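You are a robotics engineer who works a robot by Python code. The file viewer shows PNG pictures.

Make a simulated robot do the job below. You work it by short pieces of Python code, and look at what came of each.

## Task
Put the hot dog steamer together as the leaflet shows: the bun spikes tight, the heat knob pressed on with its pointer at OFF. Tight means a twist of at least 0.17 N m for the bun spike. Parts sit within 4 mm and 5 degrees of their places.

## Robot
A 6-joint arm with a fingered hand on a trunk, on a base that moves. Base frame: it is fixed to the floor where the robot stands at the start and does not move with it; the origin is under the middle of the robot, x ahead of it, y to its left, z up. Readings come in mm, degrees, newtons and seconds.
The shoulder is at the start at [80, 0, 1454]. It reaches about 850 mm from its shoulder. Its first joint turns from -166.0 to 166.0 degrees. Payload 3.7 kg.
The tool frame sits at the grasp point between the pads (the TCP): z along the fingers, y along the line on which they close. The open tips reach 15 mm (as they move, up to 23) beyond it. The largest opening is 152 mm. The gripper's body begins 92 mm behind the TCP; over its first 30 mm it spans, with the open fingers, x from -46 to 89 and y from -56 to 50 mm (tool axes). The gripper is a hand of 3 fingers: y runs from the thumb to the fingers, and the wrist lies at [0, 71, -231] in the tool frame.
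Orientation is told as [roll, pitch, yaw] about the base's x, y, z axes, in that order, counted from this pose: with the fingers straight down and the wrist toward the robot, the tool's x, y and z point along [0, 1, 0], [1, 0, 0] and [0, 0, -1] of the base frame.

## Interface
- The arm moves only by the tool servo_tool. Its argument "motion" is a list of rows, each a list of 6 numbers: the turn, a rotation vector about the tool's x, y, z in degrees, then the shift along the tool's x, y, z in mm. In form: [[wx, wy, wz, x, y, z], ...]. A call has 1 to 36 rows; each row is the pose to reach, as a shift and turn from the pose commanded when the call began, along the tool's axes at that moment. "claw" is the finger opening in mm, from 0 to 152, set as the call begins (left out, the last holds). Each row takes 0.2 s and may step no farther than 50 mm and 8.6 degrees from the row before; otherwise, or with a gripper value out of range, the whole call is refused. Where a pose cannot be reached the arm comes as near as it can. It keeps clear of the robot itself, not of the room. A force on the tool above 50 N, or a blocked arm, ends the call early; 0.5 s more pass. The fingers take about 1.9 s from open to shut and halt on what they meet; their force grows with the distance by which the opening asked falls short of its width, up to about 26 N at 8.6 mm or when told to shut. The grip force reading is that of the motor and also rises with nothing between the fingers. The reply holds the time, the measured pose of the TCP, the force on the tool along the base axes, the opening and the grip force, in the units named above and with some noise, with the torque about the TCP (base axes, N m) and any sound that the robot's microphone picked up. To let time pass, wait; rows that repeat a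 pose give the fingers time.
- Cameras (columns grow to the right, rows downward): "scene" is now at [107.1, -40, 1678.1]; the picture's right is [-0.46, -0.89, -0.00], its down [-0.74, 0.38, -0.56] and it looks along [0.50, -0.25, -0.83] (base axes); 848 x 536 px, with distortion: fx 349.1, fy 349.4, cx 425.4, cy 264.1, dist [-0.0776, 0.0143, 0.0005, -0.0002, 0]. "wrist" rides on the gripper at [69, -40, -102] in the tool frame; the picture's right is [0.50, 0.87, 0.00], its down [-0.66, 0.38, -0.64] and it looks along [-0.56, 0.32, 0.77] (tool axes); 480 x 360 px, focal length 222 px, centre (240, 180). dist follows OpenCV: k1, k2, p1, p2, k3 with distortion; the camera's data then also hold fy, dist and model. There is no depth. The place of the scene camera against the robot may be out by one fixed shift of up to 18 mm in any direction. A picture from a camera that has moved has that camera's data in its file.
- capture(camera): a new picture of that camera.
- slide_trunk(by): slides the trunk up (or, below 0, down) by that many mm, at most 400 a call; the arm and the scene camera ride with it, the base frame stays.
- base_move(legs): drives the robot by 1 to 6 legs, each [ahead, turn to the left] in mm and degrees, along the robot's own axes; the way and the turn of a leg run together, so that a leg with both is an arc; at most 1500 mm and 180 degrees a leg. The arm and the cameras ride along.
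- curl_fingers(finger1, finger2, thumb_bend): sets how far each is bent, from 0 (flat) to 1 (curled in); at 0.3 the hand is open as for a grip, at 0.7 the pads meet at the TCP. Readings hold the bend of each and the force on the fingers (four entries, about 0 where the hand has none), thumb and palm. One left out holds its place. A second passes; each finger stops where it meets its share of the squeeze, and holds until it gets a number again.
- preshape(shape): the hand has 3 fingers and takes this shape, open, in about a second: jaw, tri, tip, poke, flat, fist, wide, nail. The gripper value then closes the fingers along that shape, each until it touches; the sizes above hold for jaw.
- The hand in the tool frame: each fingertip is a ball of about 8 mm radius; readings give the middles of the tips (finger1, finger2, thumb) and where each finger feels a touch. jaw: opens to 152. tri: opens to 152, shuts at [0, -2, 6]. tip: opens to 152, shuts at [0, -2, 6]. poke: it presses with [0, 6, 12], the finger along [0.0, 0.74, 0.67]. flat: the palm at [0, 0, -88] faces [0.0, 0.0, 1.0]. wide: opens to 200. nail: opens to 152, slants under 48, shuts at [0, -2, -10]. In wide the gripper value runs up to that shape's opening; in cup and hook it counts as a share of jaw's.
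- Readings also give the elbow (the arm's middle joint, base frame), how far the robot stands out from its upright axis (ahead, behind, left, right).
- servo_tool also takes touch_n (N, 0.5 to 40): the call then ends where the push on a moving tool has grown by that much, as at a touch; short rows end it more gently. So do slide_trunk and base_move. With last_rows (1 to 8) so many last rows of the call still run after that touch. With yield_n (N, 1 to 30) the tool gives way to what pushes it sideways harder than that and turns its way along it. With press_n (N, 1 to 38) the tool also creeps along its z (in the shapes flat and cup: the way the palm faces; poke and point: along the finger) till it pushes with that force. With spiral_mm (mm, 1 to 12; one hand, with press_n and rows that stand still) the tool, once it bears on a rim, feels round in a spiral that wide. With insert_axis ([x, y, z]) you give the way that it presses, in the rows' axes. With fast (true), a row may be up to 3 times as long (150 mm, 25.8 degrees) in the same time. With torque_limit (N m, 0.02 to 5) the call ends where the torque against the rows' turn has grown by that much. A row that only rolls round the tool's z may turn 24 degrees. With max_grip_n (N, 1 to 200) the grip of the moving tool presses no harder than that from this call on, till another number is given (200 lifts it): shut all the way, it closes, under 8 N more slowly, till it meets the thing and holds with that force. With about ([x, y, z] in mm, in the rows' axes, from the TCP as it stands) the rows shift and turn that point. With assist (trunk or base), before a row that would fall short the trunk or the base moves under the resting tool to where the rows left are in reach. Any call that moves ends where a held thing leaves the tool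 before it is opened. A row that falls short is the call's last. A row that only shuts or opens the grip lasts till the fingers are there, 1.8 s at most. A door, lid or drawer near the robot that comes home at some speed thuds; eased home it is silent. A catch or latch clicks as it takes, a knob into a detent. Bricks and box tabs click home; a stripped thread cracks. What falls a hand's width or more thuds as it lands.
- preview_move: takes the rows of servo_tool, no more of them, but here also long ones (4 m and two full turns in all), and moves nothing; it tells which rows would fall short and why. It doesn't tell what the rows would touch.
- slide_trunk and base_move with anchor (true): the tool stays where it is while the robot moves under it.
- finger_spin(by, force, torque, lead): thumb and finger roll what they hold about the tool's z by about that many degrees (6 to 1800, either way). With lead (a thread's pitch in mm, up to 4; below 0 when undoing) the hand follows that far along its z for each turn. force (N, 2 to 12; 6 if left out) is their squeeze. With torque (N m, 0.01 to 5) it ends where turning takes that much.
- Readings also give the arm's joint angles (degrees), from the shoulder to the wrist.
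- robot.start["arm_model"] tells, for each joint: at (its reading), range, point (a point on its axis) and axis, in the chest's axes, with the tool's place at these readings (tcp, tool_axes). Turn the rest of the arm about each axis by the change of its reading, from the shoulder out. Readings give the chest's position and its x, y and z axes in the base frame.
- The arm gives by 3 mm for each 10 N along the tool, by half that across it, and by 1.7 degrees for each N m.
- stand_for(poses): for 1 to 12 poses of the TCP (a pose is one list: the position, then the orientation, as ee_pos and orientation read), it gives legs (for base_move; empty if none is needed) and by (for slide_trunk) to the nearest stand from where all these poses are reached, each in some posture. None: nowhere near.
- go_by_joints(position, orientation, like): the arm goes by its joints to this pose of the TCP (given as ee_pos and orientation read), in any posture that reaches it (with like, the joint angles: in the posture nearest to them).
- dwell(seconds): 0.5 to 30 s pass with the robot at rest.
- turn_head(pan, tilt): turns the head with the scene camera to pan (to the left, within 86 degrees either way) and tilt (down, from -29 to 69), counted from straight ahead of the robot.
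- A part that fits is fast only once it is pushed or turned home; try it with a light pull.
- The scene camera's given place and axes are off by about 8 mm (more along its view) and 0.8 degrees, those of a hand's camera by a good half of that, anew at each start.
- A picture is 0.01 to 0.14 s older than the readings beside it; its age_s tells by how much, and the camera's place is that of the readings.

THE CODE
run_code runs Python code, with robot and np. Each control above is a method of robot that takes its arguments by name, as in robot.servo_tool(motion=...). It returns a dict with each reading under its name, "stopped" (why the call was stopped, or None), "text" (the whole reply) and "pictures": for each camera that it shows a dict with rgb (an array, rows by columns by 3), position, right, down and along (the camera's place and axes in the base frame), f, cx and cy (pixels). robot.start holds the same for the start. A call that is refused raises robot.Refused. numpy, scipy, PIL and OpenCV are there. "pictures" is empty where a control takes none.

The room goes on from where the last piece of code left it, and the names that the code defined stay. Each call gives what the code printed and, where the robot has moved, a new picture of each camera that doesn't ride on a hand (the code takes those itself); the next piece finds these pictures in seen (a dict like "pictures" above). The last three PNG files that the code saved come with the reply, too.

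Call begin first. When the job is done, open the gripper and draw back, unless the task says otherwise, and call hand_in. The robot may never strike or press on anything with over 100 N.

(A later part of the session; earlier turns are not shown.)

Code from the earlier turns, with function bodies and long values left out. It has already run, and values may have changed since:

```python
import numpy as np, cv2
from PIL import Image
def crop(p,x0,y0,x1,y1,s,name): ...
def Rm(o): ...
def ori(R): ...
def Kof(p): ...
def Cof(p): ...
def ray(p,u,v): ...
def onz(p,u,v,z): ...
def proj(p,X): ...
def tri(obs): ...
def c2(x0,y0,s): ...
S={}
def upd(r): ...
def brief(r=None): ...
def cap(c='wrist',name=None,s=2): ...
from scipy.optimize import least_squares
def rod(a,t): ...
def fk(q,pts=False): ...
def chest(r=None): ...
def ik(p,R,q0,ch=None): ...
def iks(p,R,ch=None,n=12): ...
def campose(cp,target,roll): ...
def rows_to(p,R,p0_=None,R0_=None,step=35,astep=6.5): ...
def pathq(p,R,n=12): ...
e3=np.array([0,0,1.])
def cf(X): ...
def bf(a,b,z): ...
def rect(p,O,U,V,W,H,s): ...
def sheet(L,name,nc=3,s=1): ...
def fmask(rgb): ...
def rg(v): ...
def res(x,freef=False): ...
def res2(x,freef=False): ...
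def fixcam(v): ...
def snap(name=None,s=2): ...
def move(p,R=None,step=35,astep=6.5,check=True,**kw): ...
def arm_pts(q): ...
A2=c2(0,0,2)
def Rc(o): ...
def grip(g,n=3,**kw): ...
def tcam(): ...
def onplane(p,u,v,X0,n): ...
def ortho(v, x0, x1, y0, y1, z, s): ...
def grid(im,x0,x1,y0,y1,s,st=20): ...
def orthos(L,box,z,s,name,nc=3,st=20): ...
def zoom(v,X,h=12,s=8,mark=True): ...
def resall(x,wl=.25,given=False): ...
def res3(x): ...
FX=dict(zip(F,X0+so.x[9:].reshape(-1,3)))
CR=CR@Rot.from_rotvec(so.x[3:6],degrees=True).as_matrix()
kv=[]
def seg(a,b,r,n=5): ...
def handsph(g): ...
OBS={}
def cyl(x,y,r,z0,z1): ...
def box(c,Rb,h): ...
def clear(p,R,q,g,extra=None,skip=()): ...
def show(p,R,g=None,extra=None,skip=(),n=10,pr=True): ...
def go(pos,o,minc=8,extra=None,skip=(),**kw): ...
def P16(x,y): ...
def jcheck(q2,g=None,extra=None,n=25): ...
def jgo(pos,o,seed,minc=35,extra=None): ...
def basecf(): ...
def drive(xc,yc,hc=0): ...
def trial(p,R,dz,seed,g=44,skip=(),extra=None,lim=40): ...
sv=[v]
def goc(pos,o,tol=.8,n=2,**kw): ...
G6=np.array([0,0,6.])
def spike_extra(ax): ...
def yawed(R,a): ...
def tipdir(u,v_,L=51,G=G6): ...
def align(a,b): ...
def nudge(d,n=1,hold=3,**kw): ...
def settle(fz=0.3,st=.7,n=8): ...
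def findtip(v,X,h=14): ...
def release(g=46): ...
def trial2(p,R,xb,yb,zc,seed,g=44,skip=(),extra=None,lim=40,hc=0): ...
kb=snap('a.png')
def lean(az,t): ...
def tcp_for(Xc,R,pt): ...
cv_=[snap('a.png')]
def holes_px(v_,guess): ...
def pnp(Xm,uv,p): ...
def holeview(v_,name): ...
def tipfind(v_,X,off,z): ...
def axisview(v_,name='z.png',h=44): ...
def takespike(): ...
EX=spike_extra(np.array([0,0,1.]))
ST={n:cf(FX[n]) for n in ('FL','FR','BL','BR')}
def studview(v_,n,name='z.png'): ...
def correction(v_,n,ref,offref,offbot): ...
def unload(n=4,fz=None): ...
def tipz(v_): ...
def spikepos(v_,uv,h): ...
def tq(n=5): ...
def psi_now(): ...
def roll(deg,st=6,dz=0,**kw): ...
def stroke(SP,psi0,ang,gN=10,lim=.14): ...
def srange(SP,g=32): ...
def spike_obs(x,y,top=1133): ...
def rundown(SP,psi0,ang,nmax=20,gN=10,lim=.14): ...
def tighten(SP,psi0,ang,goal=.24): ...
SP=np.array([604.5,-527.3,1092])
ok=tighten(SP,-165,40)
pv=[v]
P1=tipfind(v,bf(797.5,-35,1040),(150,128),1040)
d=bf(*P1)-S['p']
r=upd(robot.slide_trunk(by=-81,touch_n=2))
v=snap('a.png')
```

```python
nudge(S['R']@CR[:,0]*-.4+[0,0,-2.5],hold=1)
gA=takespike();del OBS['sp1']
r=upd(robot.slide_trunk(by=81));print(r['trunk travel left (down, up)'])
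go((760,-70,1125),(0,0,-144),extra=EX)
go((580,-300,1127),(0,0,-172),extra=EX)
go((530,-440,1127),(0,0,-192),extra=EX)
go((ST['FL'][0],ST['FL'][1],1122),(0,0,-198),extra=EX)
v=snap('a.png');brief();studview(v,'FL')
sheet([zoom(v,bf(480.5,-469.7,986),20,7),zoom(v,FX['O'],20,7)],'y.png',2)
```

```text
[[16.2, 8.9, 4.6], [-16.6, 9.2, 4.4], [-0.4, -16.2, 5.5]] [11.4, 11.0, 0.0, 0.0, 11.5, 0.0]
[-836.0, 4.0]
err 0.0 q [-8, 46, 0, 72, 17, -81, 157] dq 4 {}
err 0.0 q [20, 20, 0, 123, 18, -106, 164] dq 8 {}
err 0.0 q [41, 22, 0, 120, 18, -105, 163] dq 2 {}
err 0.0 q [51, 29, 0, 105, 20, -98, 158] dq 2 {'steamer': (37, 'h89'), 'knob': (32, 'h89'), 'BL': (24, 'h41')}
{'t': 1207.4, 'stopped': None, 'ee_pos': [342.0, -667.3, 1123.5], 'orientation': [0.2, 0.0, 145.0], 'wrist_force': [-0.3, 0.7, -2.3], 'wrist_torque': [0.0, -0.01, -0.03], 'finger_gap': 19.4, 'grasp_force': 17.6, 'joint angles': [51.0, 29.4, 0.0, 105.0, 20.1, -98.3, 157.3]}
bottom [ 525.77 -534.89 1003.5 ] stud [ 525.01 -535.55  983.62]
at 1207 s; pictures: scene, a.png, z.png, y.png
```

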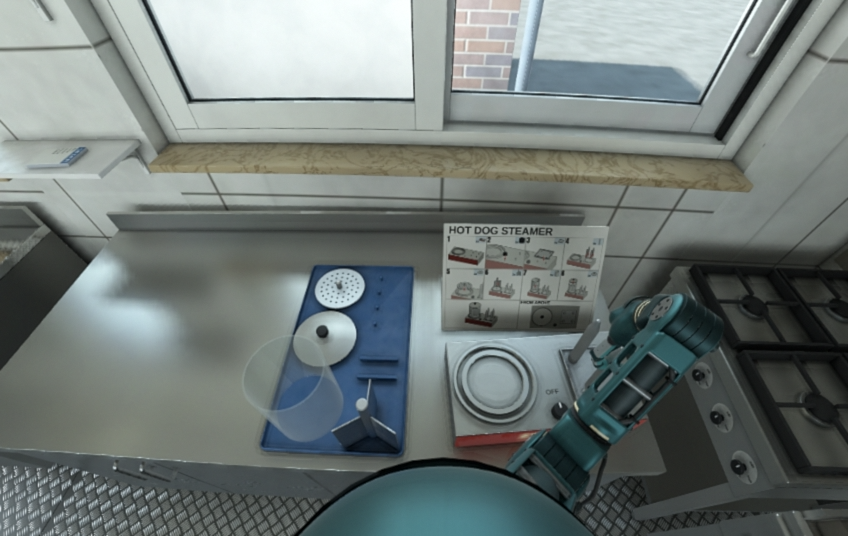

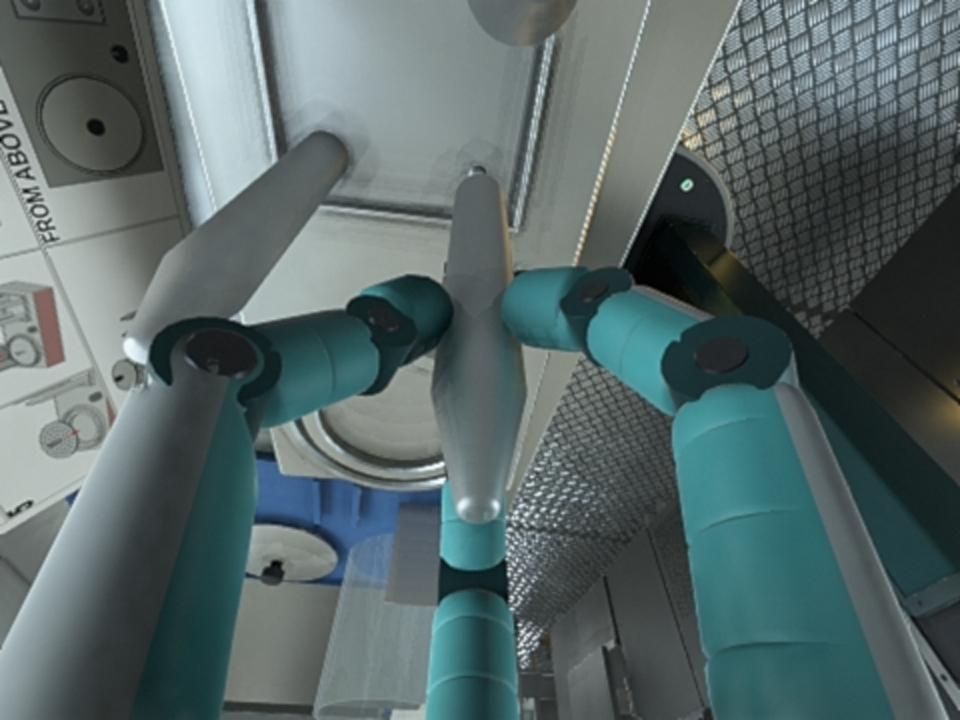

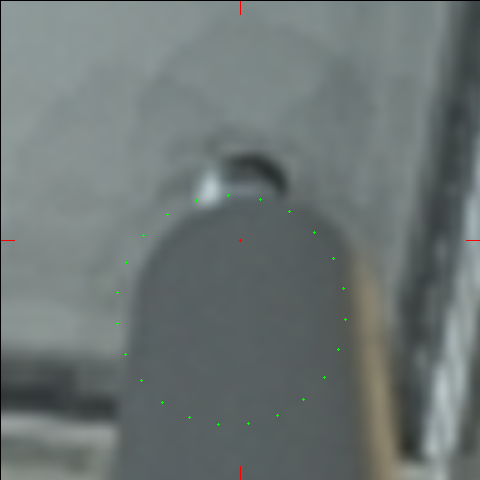

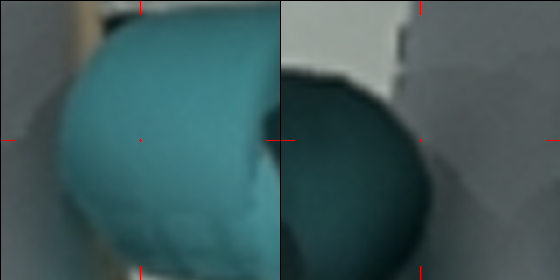

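```python
b_=FX['FL'].copy();b_[2]=968;off=(np.array([243,197])-240)/10-(proj(v,b_)[0]-proj(v,FX['FL'])[0]);print(off)
d=correction(v,'FL','FL',off,[1.6,1.2])
nudge([d[0],d[1],-16],n=3,hold=2);print(cf(S['p']))
r=nudge([0,0,-20],n=20,hold=0,touch_n=2);print(cf(S['p']),r['wrist_force'],r['wrist_torque'])
v=snap('a.png');print(S['r']['mean force'],cf(S['p']))
SP=np.array([524.6,-535.3,1094]);srange(SP)
```

```text
[0.33 0.51]
dref [-0.44  0.43  0.  ] dbot [-1.75  0.8   0.  ] move [  0.55  -1.03 -19.89]
[ 525.24 -536.06 1107.2 ]
STOPPED stopped in row 17: the force on the tool changed by as much as was asked; the commanded pose now lies on the row's line, as far along as the tool got
[ 526.55 -535.55 1091.5 ] [1.8, 0.3, -1.9] [0.02, -0.03, -0.05]
[2.65, 0.14, -1.88] [ 526.55 -535.55 1091.5 ]
-230 [ 49.  25.   0. 105.   4. -89. 172.] 42 {}
-222 [ 49.  25.   0. 105.   6. -90. 172.] 17 {}
-214 [ 49.  25.   0. 104.   9. -91. 170.] 0 {}
-206 [ 50.  26.   0. 104.  15. -92. 163.] 0 {}
-198 [ 51.  27.   0. 102.  20. -93. 156.] 0 {'BL': (18, 'h38')}
-190 [ 53.  27.   0. 101.  25. -95. 149.] 0 {'BL': (11, 'h38')}
-182 [ 53.  28.   0.  99.  30. -98. 142.] 0 {'BL': (7, 'h38')}
-174 [  54.   30.    0.   97.   34. -101.  135.] 0 {'FR': (24, 'h6'), 'BL': (5, 'h38')}
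-166 [  55.   31.    0.   94.   38. -104.  129.] 0 {'FR': (16, 'h6'), 'BL': (7, 'h38')}
-158 [  55.   32.    0.   92.   41. -107.  123.] 0 {'FR': (10, 'h6'), 'BL': (12, 'h38')}
at 1213 s; pictures: scene, a.png
```

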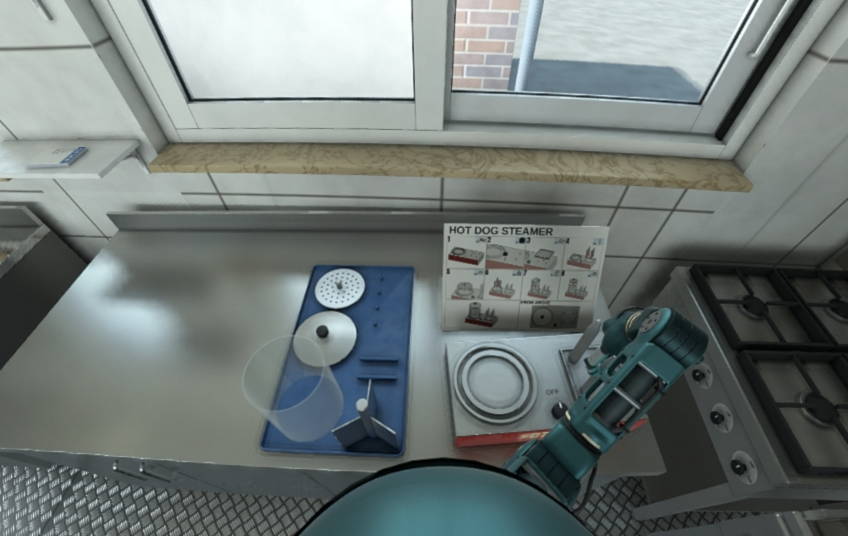

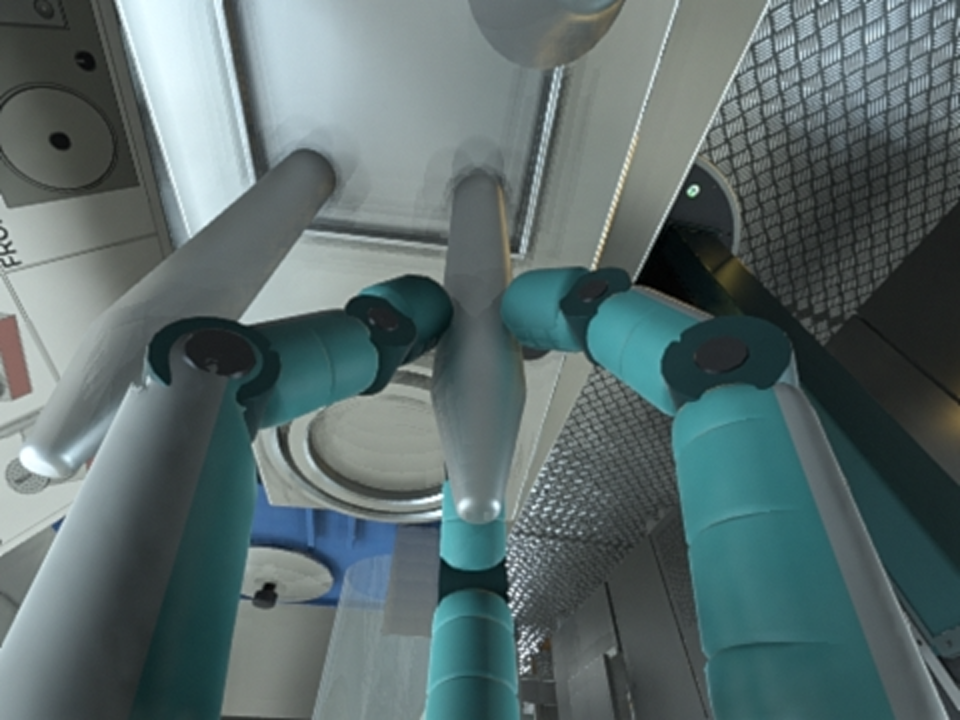

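```python
r=roll(14,4,dz=.3,torque_limit=.14);print(r['stopped'],r['wrist_torque'],r['wrist_force'])
SP=np.array([525,-535.3,1095])
st=rundown(SP,-182,32,nmax=40)
v=snap('a.png');print(psi_now(),S['r']['wrist_torque'],cf(S['p']))
```

```text
None [0.0, -0.02, 0.02] [3.6, -1.5, -2.3]
stopped in row 6: the torque grew by the amount asked; the commanded p
total 1149 [(32, 0.03, 0.4, 6), (32, 0.03, 0.5, 5), (32, 0.03, 0.5, 5), (32, 0.04, 1.5, 5), (32, 0.01, 1.2, 5), (32, 0.0, 0.8, 6), (32, 0.07, 1.8, 8), (32, 0.03, 2.0, 9), (32, 0.02, 1.6, 5), (32, 0.0, 0.5, 5), (32, 0.04, 1.2, 5), (32, 0.02, 1.7, 8), (32, 0.06, 0.9, 8), (32, 0.0, 2.3, 6), (32, 0.01, 0.4, 8), (32, 0.04, 1.7, 5), (32, 0.02, 1.3, 5), (32, 0.04, 3.0, 6), (32, 0.0, 1.9, 6), (32, 0.05, 2.3, 8), (32, 0.07, 2.8, 8), (32, 0.01, 2.5, 5), (32, 0.04, 0.9, 6), (32, 0.05, 1.7, 8), (32, 0.02, 1.2, 5), (32, 0.02, 0.4, 8), (32, 0.02, 2.0, 6), (32, 0.0, 0.8, 8), (32, 0.0, 1.0, 6), (32, 0.02, 3.0, 7), (32, 0.02, 2.0, 5), (32, 0.05, 0.8, 6), (32, -0.02, 1.7, 6), (32, 0.05, 3.4, 7), (32, 0.04, 3.1, 5), (31, 0.13, 3.2, 8)]
146.70000000000002 [-0.04, -0.04, 0.15] [ 524.85 -534.82 1094.3 ]
at 1436 s; pictures: scene, a.png
```

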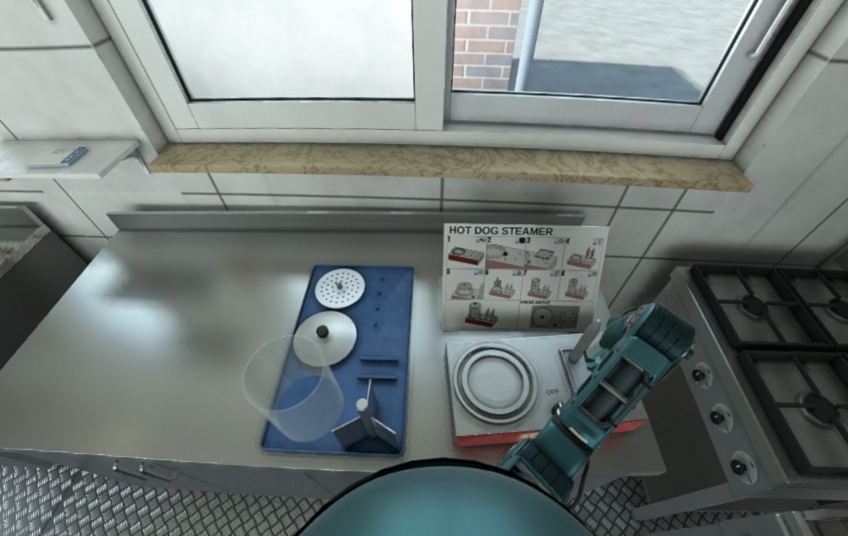

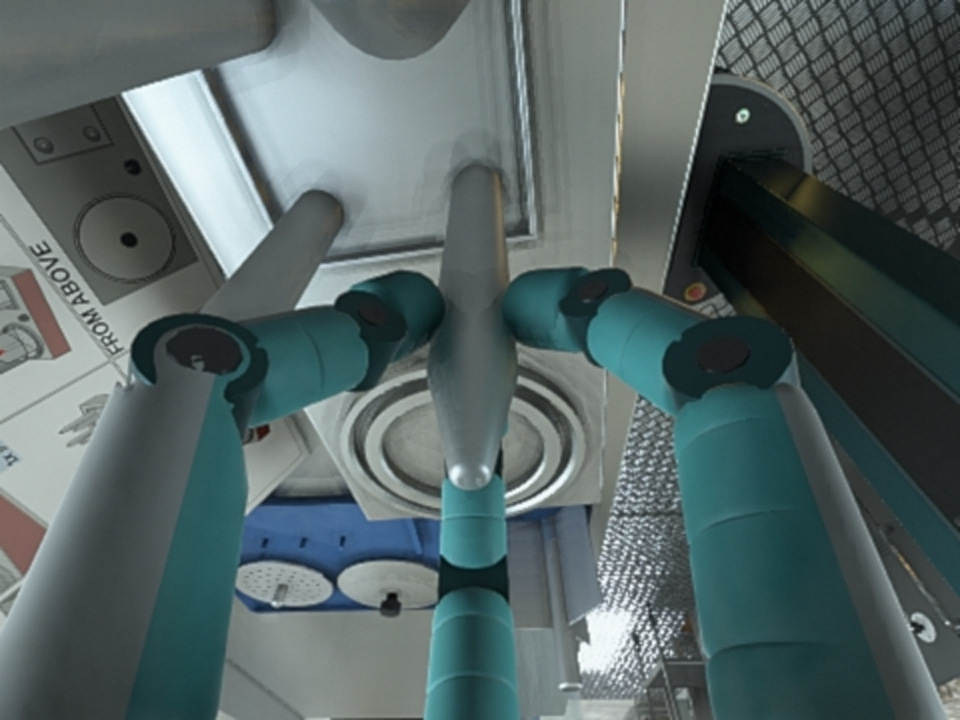

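```python
SP=np.array([525,-535.3,1093])
ok=tighten(SP,-184,30);print(ok)
assert ok
grip(0,n=2,max_grip_n=4);grip(44,n=3)
nudge([0,0,30],n=2,hold=0)
go((524,-534,1172),lean(-45,6)@Rc([0,0,-198]),step=20)
OBS['FL']=spike_obs(*ST['FL'][:2])
go((580,-330,1165),lean(-20,5)@Rc([0,0,-172]));grip(130)
go((560,-330,1070),(0,0,-165));wv=[snap()]
go((550,-335,1060),(0,0,-130));wv.append(snap())
orthos(wv,(445,650,-440,-235),977,3.6,'a.png',2,20)
sheet(wv,'b.png',2,1.6)
```

```text
zero 0.006 [(4, 0.148), (8, 0.16), (12, 0.176), (16, 0.198), (18, 0.22), (20, 0.236), (22, 0.242), 0.235]
True
err 0.0 q [51, 31, 0, 114, 21, -102, 159] dq 1 {'BL': (31, 'h42')}
err 0.0 q [25, 24, 0, 127, 22, -109, 162] dq 3 {'FL': (26, 'h15')}
err 0.0 q [28, 14, 0, 118, 26, -99, 150] dq 1 {}
err 0.0 q [33, 17, 0, 110, 44, -113, 121] dq 3 {}
at 1479 s; pictures: scene, a.png, b.png
```

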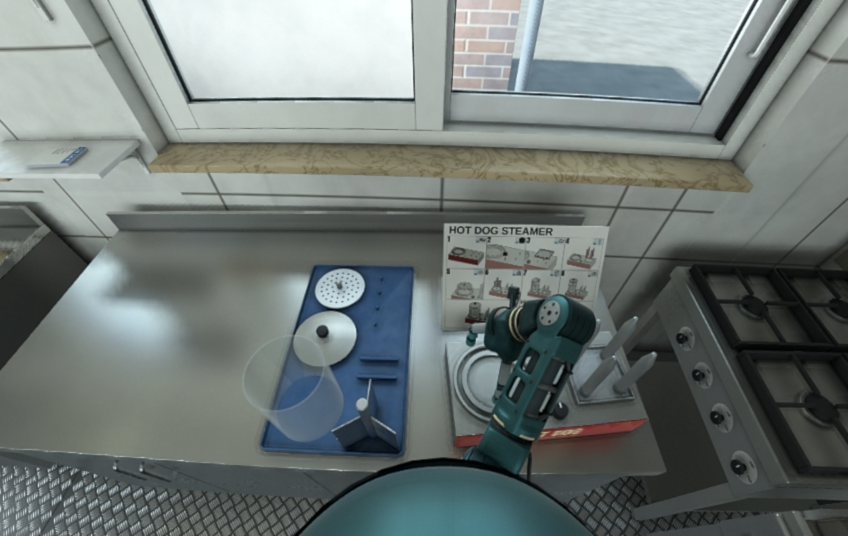

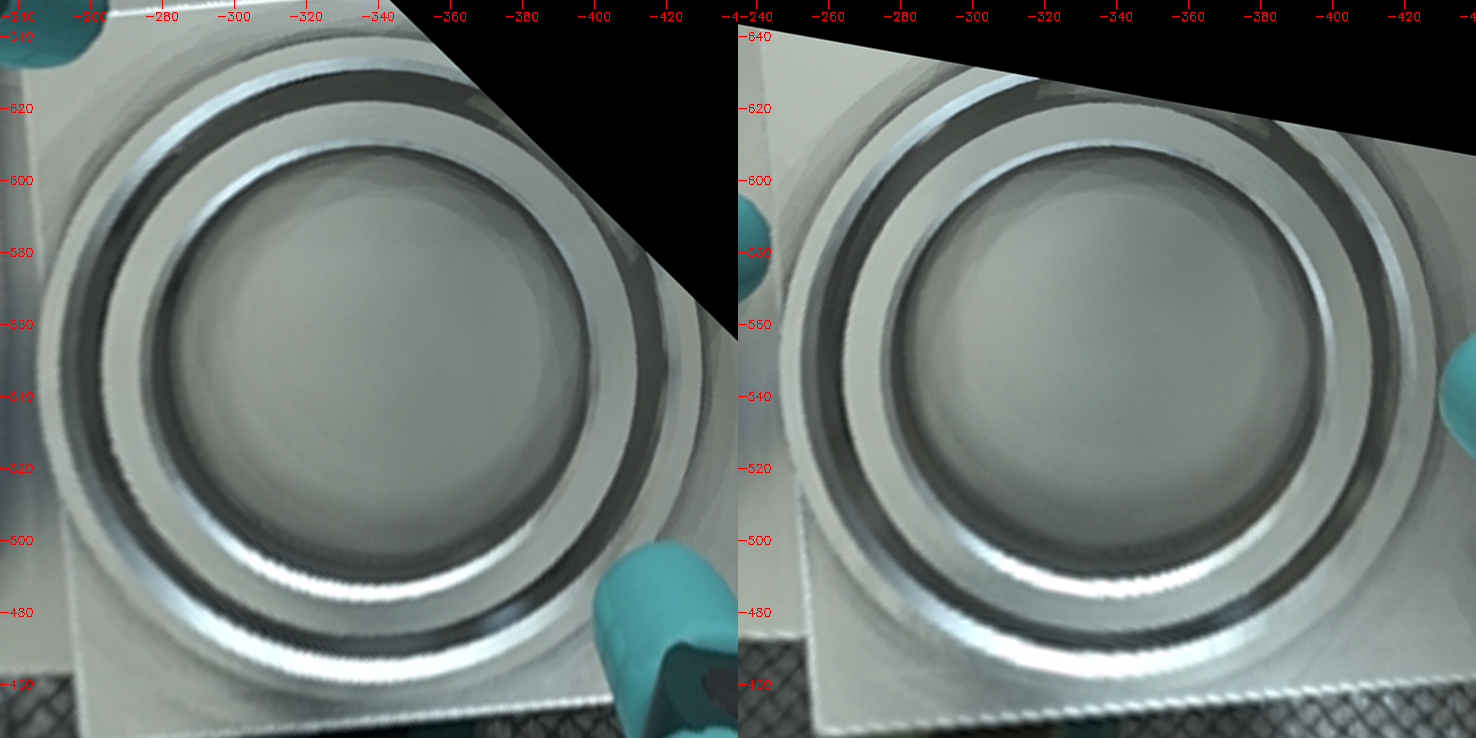

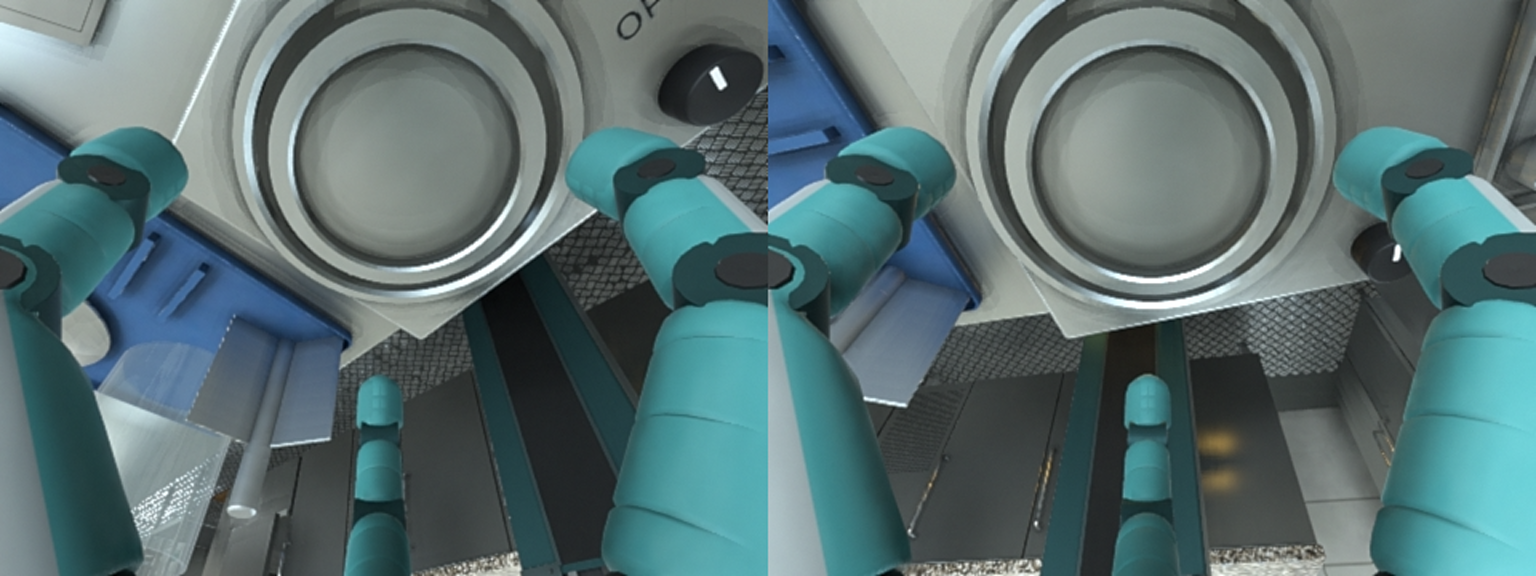

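```python
WC=np.array([547.5,-337.5])
X,e=tri([(pv[0],*A2(219,126)),(pv[1],*A2(122,180)),(sv[0],*A2(416,285)),(sv[1],*A2(517,373)),(kb,*A2(423,654))]);print('pin top',cf(X),e);PIN=cf(X)
X,e=tri([(pv[0],*A2(370,369)),(pv[1],*A2(342,459)),(sv[0],*A2(587,369)),(cv_[0],*A2(163,72))]);print('lid knob top',cf(X),e);LK=cf(X)
orthos([pv[0],sv[0],sv[1]],(780,960,0,180),887,2.8,'a.png',3,20)
orthos([cv_[0],sv[0],kv[1]],(595,795,0,200),885,2.5,'b.png',3,20)
def vplane(v_,x,y,w,z0,z1,s):
    c=cf(v_['position']);d=np.array([x-c[0],y-c[1],0]);d/=np.linalg.norm(d);u=np.array([d[1],-d[0],0])
    im=rect(v_,bf(*(np.array([x,y,z1])-u*w/2)),bf(*u),-e3,w,z1-z0,s).copy()
    for z in range(int(np.ceil(z0/10))*10,int(z1)+1,10):
        yy=int((z1-z)*s);cv2.line(im,(0,yy),(10,yy),(255,0,0),1);cv2.putText(im,str(z),(11,yy+4),0,.4,(255,0,0),1)
    for k in range(-int(w/20),int(w/20)+1): xx=int((w/2+k*10)*s);cv2.line(im,(xx,0),(xx,8+6*(k==0)),(255,0,0),1)
    return im
sheet([vplane(pv[1],*PIN[:2],70,870,940,7),vplane(kb,*PIN[:2],70,870,940,7),vplane(kv[5],*LK[:2],70,870,940,7)],'c.png',3)
```

```text
pin top [867.36  84.92 912.64] [1.4, 1.6, 1.6, 1.4, 3.3]
lid knob top [694.57  93.56 921.85] [1.1, 0.9, 0.6, 0.8]
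at 1479 s; pictures: a.png, b.png, c.png
```

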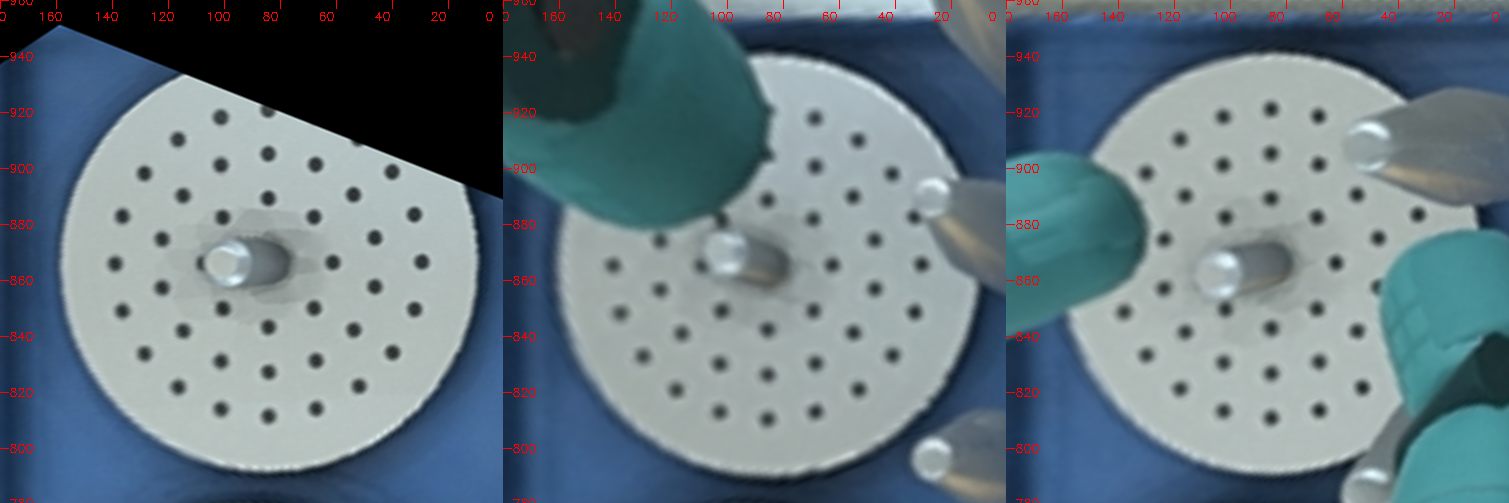

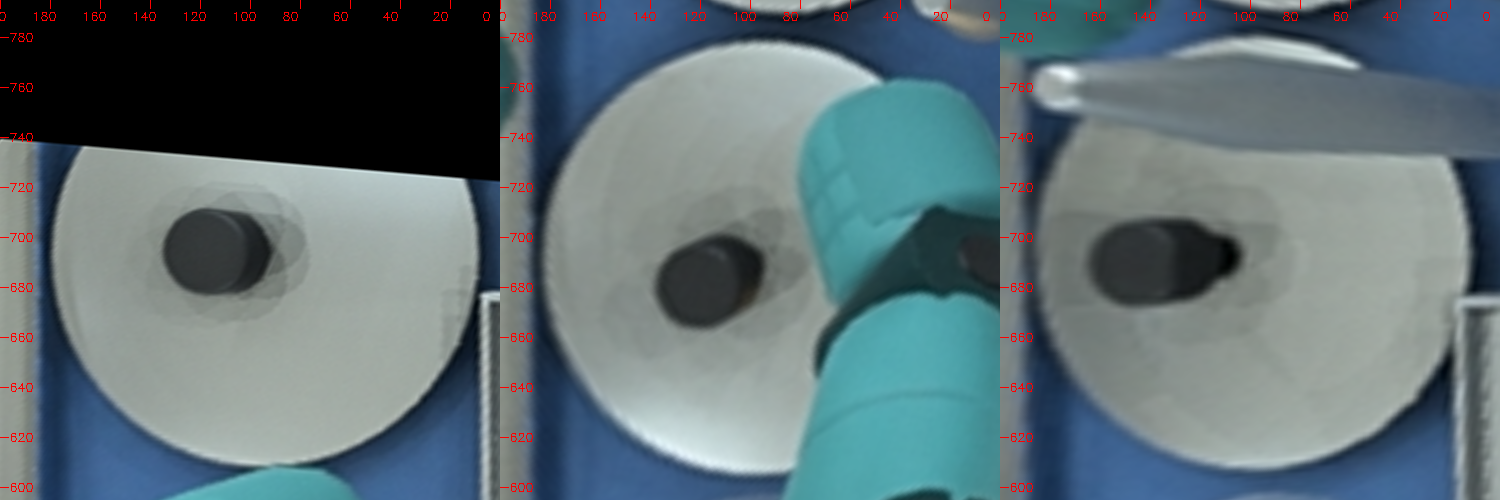

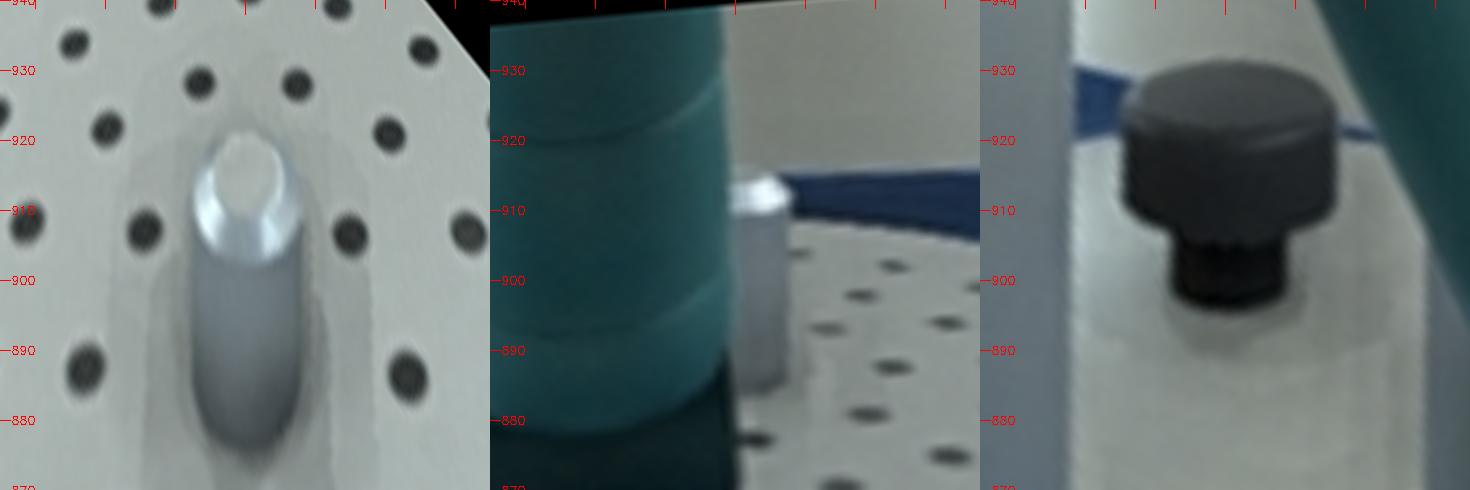

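```python
# glass rim fit from hand-picked rim points in several views
rim=[(pv[0],[(341,676),(360,657),(400,650),(530,655),(560,668),(568,682),(545,700),(380,700),(352,689)]),(kv[4],[(311,627),(335,608),(380,604),(420,604),(340,651),(400,665)]),(kv[0],[(x*2/1.6,y*2/1.6) for x,y in [(437,478),(470,455),(540,448),(585,456),(595,472),(560,502),(500,511),(450,500)]])]
def rr(x): return np.concatenate([[np.hypot(*(cf(onz(v_,*A2(u,w_),x[2]))[:2]-x[:2]))-x[3] for u,w_ in L] for v_,L in rim])
so=least_squares(rr,[515,95,1080,78],loss='soft_l1');print(so.x,so.fun.round(1))
GL=so.x
OBS['glass']=cyl(GL[0],GL[1],GL[3]+2,870,GL[2]+4)
for yb in (-120,-60,0,60):
  for ty in (8,12,16):
    best=None
    az=np.degrees(np.arctan2(85-yb,866-199))
    R=lean(az,ty)@Rc([0,0,az-165]);p=bf(866.3,84.8,901)-R[:,2]*6
    for zc in range(1220,1400,15):
        q,e,cl=trial2(p,R,119,yb,zc,[0,50,0,50,20,-70,150],g=30,skip=('counter','lid'),lim=200)
        m=min(v_[0] for v_ in cl.values())
        if e<1 and q[3]>=22 and (best is None or m>best[0]): best=(m,zc,q,{k:v_ for k,v_ in cl.items() if v_[0]<70})
    print(yb,ty,best)
```

```text
[ 508.52   97.41 1073.74   82.4 ] [ 0.1  1.4 -3.6 -1.6 -0.4  1.   1.5 -6.2 -2.6  0.3  1.   0.9  6.5  2.
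 -3.4 -1.6  1.4 -5.5 -1.3 -0.1  8.7  3.4 -6.5]
-120 8 None
-120 12 (27, 1265, [-15, 64, 0, 27, 17, -42, 154], {'glass': (27, 'arm'), 'divpost': (42, 'arm')})
-120 16 (40, 1310, [-15, 60, 0, 25, 22, -32, 148], {'glass': (40, 'arm'), 'divpost': (57, 'arm')})
-60 8 (35, 1280, [-10, 65, 0, 23, 17, -42, 155], {'glass': (35, 'arm')})
-60 12 (28, 1310, [-10, 59, 0, 30, 18, -39, 153], {'glass': (28, 'arm'), 'divpost': (62, 'arm')})
-60 16 (28, 1340, [-10, 54, 0, 30, 22, -32, 148], {'glass': (28, 'arm'), 'divpost': (65, 'arm')})
0 8 (39, 1310, [-5, 61, 0, 25, 17, -41, 154], {'glass': (39, 'arm')})
0 12 (33, 1340, [-5, 56, 0, 28, 20, -35, 151], {'glass': (33, 'arm')})
0 16 (37, 1370, [-5, 54, 0, 25, 26, -26, 143], {'glass': (37, 'arm')})
60 8 (39, 1325, [0, 60, 0, 25, 18, -39, 153], {'glass': (39, 'arm')})
60 12 (37, 1355, [0, 56, 0, 26, 21, -33, 149], {'glass': (37, 'arm')})
60 16 (26, 1370, [0, 51, 0, 32, 24, -29, 146], {'glass': (26, 'arm')})
at 1479 s; pictures: none, as the robot has not moved
```

```python
grip(34,n=2)
go((600,-300,1180),lean(-15,8)@Rc([0,0,-165]))
go((720,-200,1290),lean(0,20)@Rc([0,0,-160]))
print([cf(P).round() for P in arm_pts(np.array(S['r']['joint angles']))])
drive(113,-50,0)
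```

```text
err 0.0 q [21, 25, 0, 128, 23, -109, 160] dq 4 {}
err 0.0 q [5, 43, 0, 116, 16, -101, 166] dq 2 {}
[array([ 192., -198., 1574.]), array([ 192., -198., 1476.]), array([ 451., -214., 1251.]), array([ 514., -218., 1317.]), array([ 578., -222., 1483.]), array([ 636., -207., 1447.]), array([ 719., -198., 1289.])]
None (array([112.95, -50.43]), 1.0999999999999979) [ 718.86  -53.06 1288.2 ]
at 1494 s; pictures: scene
```

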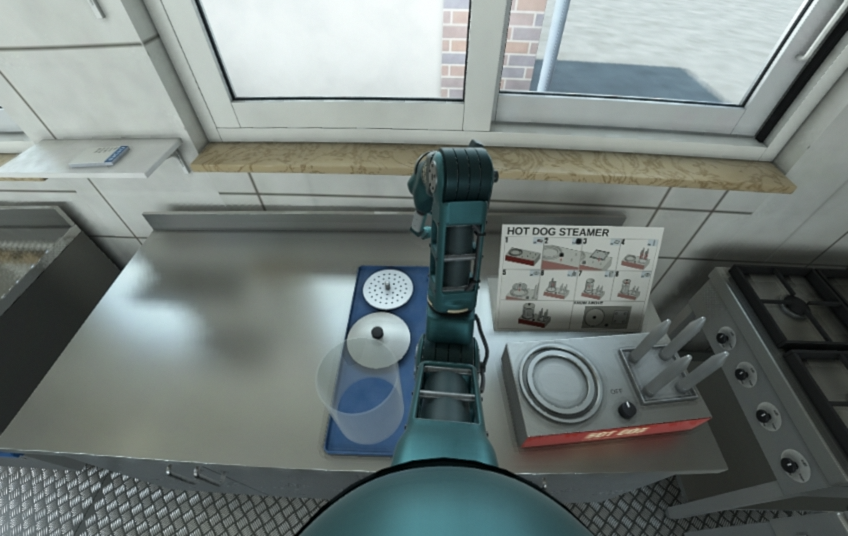

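```python
(xb,yb),hb=basecf();az=11.4
for ty in (9,11):
    R=lean(az,ty)@Rc([0,0,az-165]);p=bf(866.3,84.8,901)-R[:,2]*6
    for zc in (1270,1285,1300,1315): print(ty,zc,trial2(p,R,xb,yb,zc,[0,50,0,50,20,-70,150],g=30,skip=('counter','lid'),lim=90,hc=hb))
RPL=lean(az,11)@Rc([0,0,az-165]);PT_=cf(bf(866.3,84.8,901)-RPL[:,2]*6)
dzc=S['r']['chest position'][2]-1292;print(dzc)
go((800,40,1180),RPL)
go(PT_+[0,0,dzc],RPL)
r=upd(robot.slide_trunk(by=-(dzc-55)));print(r['stopped'])
v=snap('a.png');brief();print(clear(S['p'],S['R'],np.array(S['r']['joint angles']),34))
Image.fromarray(zoom(v,bf(866.3,84.8,915),20,7)).save('z.png')
```

```text
9 1270 ([-8, 64, 0, 27, 16, -45, 155], 0, {'glass': (19, 'arm'), 'divpost': (62, 'arm')})
9 1285 ([-8, 67, 0, 17, 19, -38, 152], 0, {'glass': (48, 'arm')})
9 1300 ([-8, 67, 0, 14, 20, -34, 150], 3, {'glass': (54, 'arm')})
9 1315 ([-8, 66, 0, 14, 21, -32, 149], 6, {'glass': (56, 'arm')})
11 1270 ([-8, 60, 0, 35, 16, -47, 156], 0, {'glass': (-4, 'arm'), 'divpost': (40, 'arm'), 'fin0': (81, 'arm'), 'fin1': (83, 'arm'), 'fin2': (89, 'arm')})
11 1285 ([-8, 61, 0, 31, 17, -43, 155], 0, {'glass': (14, 'arm'), 'divpost': (54, 'arm')})
11 1300 ([-8, 62, 0, 24, 19, -38, 152], 0, {'glass': (37, 'arm'), 'divpost': (76, 'arm')})
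11 1315 ([-8, 65, 0, 14, 22, -31, 148], 2, {'glass': (54, 'arm')})
183.4000000000001
err 0.0 q [-5, 47, 0, 79, 14, -77, 162] dq 5 {}
err 0.0 q [-9, 61, 0, 29, 17, -41, 155] dq 10 {}
None
{'t': 1499.2, 'stopped': None, 'ee_pos': [851.6, -177.9, 962.6], 'orientation': [2.9, 10.7, -170.8], 'wrist_force': [-0.4, -0.7, -0.7], 'wrist_torque': [-0.01, 0.0, 0.03], 'finger_gap': 33.4, 'grasp_force': 0.0, 'joint angles': [-8.6, 61.0, 0.0, 28.4, 16.4, -40.7, 154.8]}
{'leaf': (233, 'h6'), 'steamer': (301, 'arm'), 'counter': (71, 'h31'), 'sill': (140, 'h75'), 'glass': (77, 'arm'), 'divpost': (109, 'arm'), 'rimR': (184, 'h9'), 'knob': (450, 'arm'), 'fin0': (157, 'arm'), 'fin1': (159, 'arm'), 'fin2': (162, 'arm'), 'lid': (81, 'h27'), 'BR': (559, 'arm'), 'FR': (557, 'arm'), 'BL': (480, 'arm'), 'FL': (478, 'arm')}
at 1499 s; pictures: scene, a.png, z.png
```

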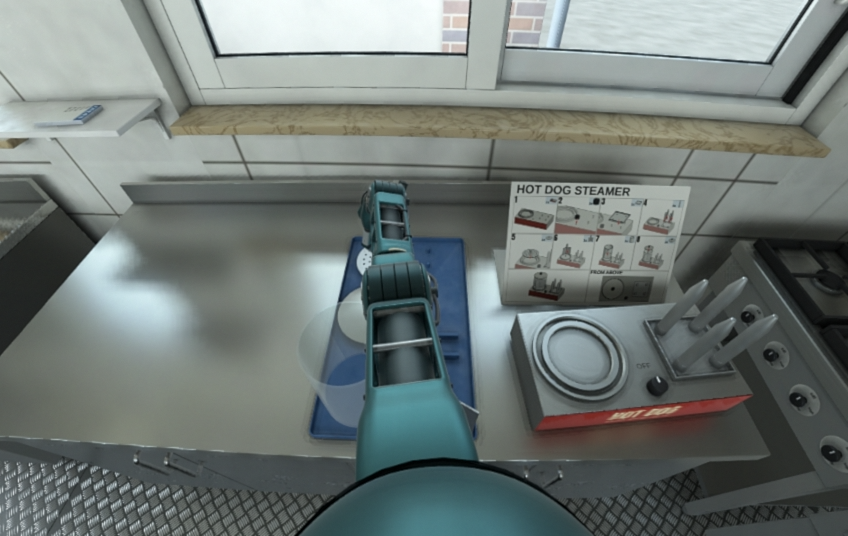

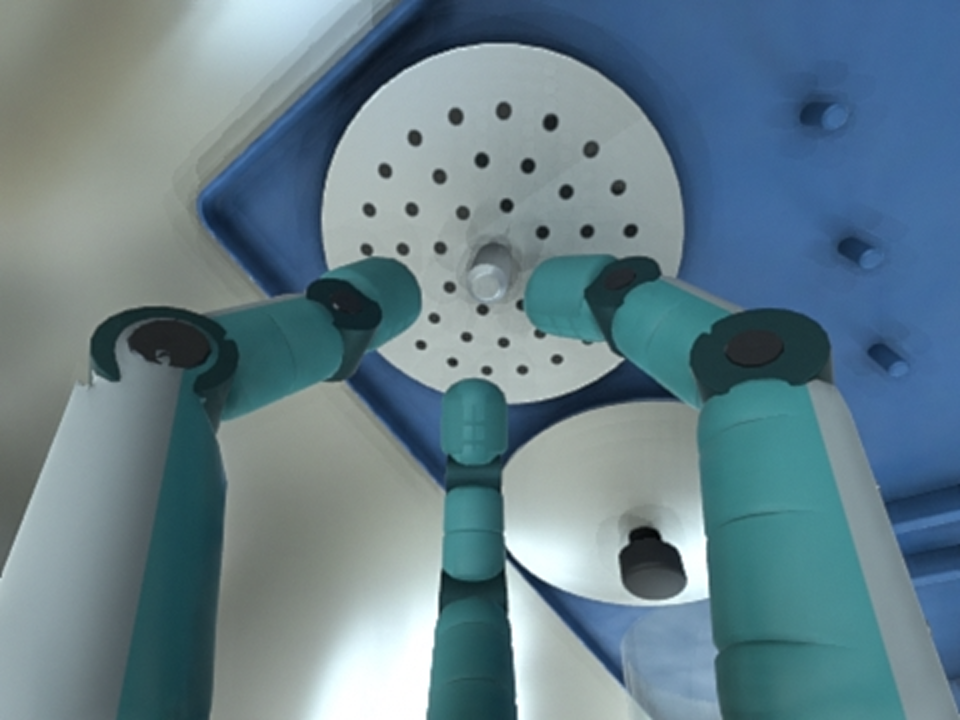

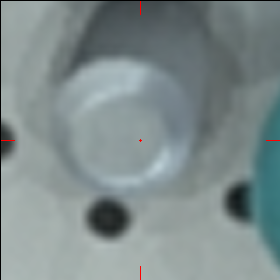

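```python
uv=proj(v,bf(866.3,84.8,915))[0]+np.array([-19,-6])/7;Pn=onz(v,*uv,915);gp=S['p']+S['R']@G6;d=Pn-gp;print(cf(Pn),cf(gp));d[2]=0
nudge(d,hold=2);print(clear(S['p'],S['R'],np.array(S['r']['joint angles']),34)['glass'])
r=upd(robot.slide_trunk(by=-55.5,touch_n=2));print(r['stopped'],cf(S['p']),clear(S['p'],S['R'],np.array(S['r']['joint angles']),34)['glass'])
pa=snap()
r=grip(0,n=1,max_grip_n=6);r=grip(0,n=6,max_grip_n=20);brief();print(r['fingertips'],r['finger forces'],r.get('mean force'))
pb=snap('a.png');sheet([x['rgb'][110:230,180:300] for x in (pa,pb)],'b.png',2,5)
```

```text
[867.85  86.16 915.  ] [866.96  85.13 956.71]
(79, 'arm')
None [866.41  85.72 908.1 ] (28, 'arm')
{'t': 1507.0, 'stopped': None, 'ee_pos': [853.4, -177.2, 905.7], 'orientation': [2.9, 10.6, -170.9], 'wrist_force': [0.4, -0.4, 0.1], 'wrist_torque': [0.03, 0.06, -0.01], 'finger_gap': 10.4, 'grasp_force': 14.0, 'joint angles': [-8.6, 62.0, 0.0, 25.7, 16.9, -39.1, 154.2]}
[[10.4, 6.0, 4.9], [-11.6, 7.5, 5.7], [0.2, -11.8, 5.9]] [10.5, 14.2, 0.1, 0.1, 13.9, 0.0] [1.29, -0.37, 0.71]
at 1508 s; pictures: scene, a.png, b.png
```

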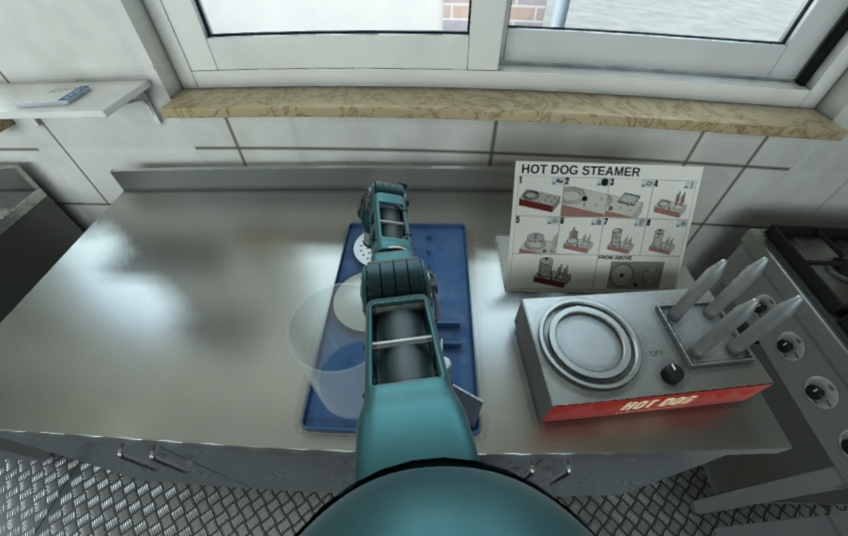

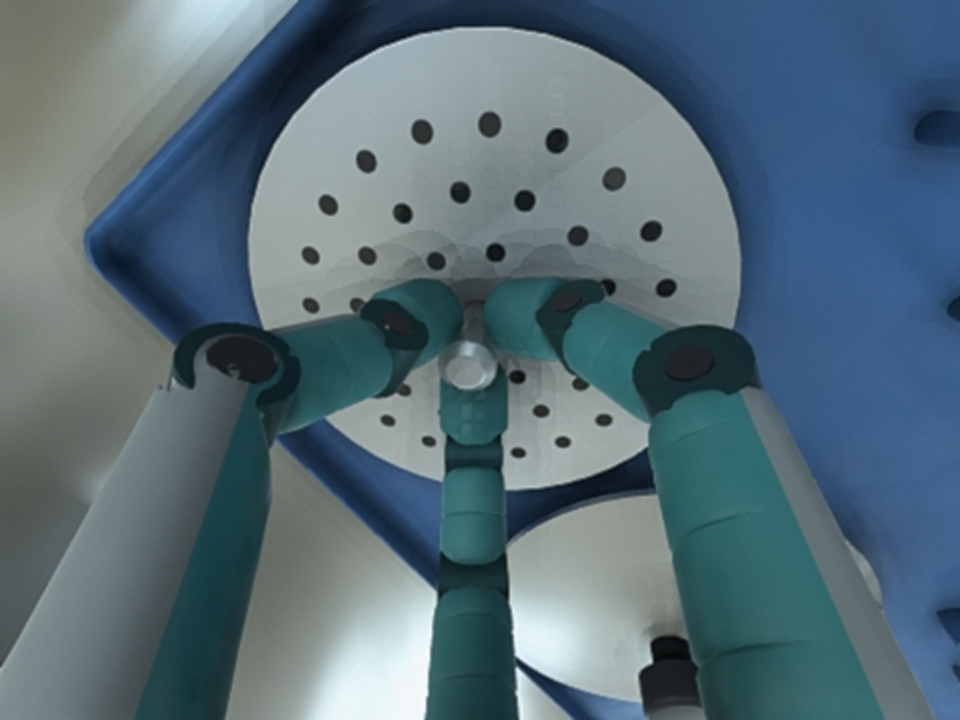

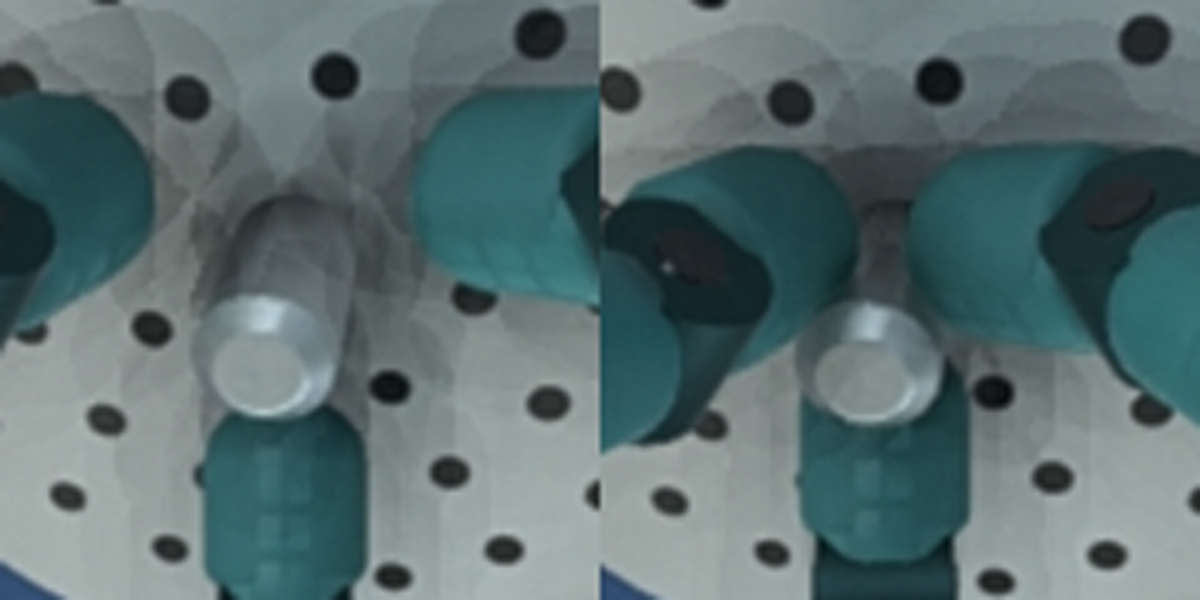

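```python
def blob(v_,u,w_,h=7):
    g=cv2.cvtColor(v_['rgb'],cv2.COLOR_RGB2GRAY).astype(float)
    for it in range(3):
        ui,vi=int(round(u)),int(round(w_));P=g[vi-h:vi+h+1,ui-h:ui+h+1];bg=np.percentile(P,80);W=np.clip((bg-P)/(bg-P.min())-.35,0,None)
        yy,xx=np.mgrid[-h:h+1,-h:h+1];u=ui+(W*xx).sum()/W.sum();w_=vi+(W*yy).sum()/W.sum()
    return u,w_
hp=[(489,124),(422,131),(556,140),(366,161),(614,178),(328,204),(651,231),(310,255),(666,288),(460,192),(525,200),(403,213),(578,235),(604,420),(563,442),(541,411),(388,420)]
HP=np.array([blob(pb,*A2(*h_)) for h_ in hp]);HX=np.array([onz(pb,*h_,886) for h_ in HP])
ring=HX[:9];so=least_squares(lambda x:np.hypot(*(ring[:,:2]-x[:2]).T)-x[2],[*ring[:,:2].mean(0)+20,55]);print(so.x,so.fun.std())
PC=np.r_[so.x[:2],886];print(cf(PC));HM=HX-PC
def platepose(v_,guess):
    uv=np.array([blob(v_,*g_) for g_ in guess]);Rr,t_,e=pnp(HM,uv,tcam());return Rr,t_,e,uv
Rq,tq_,e,uv=platepose(pb,HP);print(Rq[:,2],tq_,e)
r=upd(robot.slide_trunk(by=40,touch_n=8));print(r['stopped'])
r=upd(robot.slide_trunk(by=143));print(r['trunk travel left (down, up)'])
pc=snap('a.png');print(S['r']['mean force'],S['r']['finger forces'])
Rq,tq_,e,uv=platepose(pc,uv);print(Rq[:,2],tq_,e,cf(pc['tR']@Rq[:,2]))
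```

```text
[ 854.21 -176.73   54.72] 0.03862454034149326
[867.97  86.8  886.  ]
[ 0.05 -0.18 -0.98] [-1.33  2.76 19.48] 5.400124791776761e-13
None
[-836.0, 4.0]
[-0.18, 0.2, -1.88] [16.0, 20.4, 0.1, 0.0, 18.8, 0.0]
[-0.01 -0.15 -0.99] [-0.76  2.47 19.4 ] 0.1405729104446749 [-0.06  0.04  1.  ]
at 1514 s; pictures: scene, a.png
```

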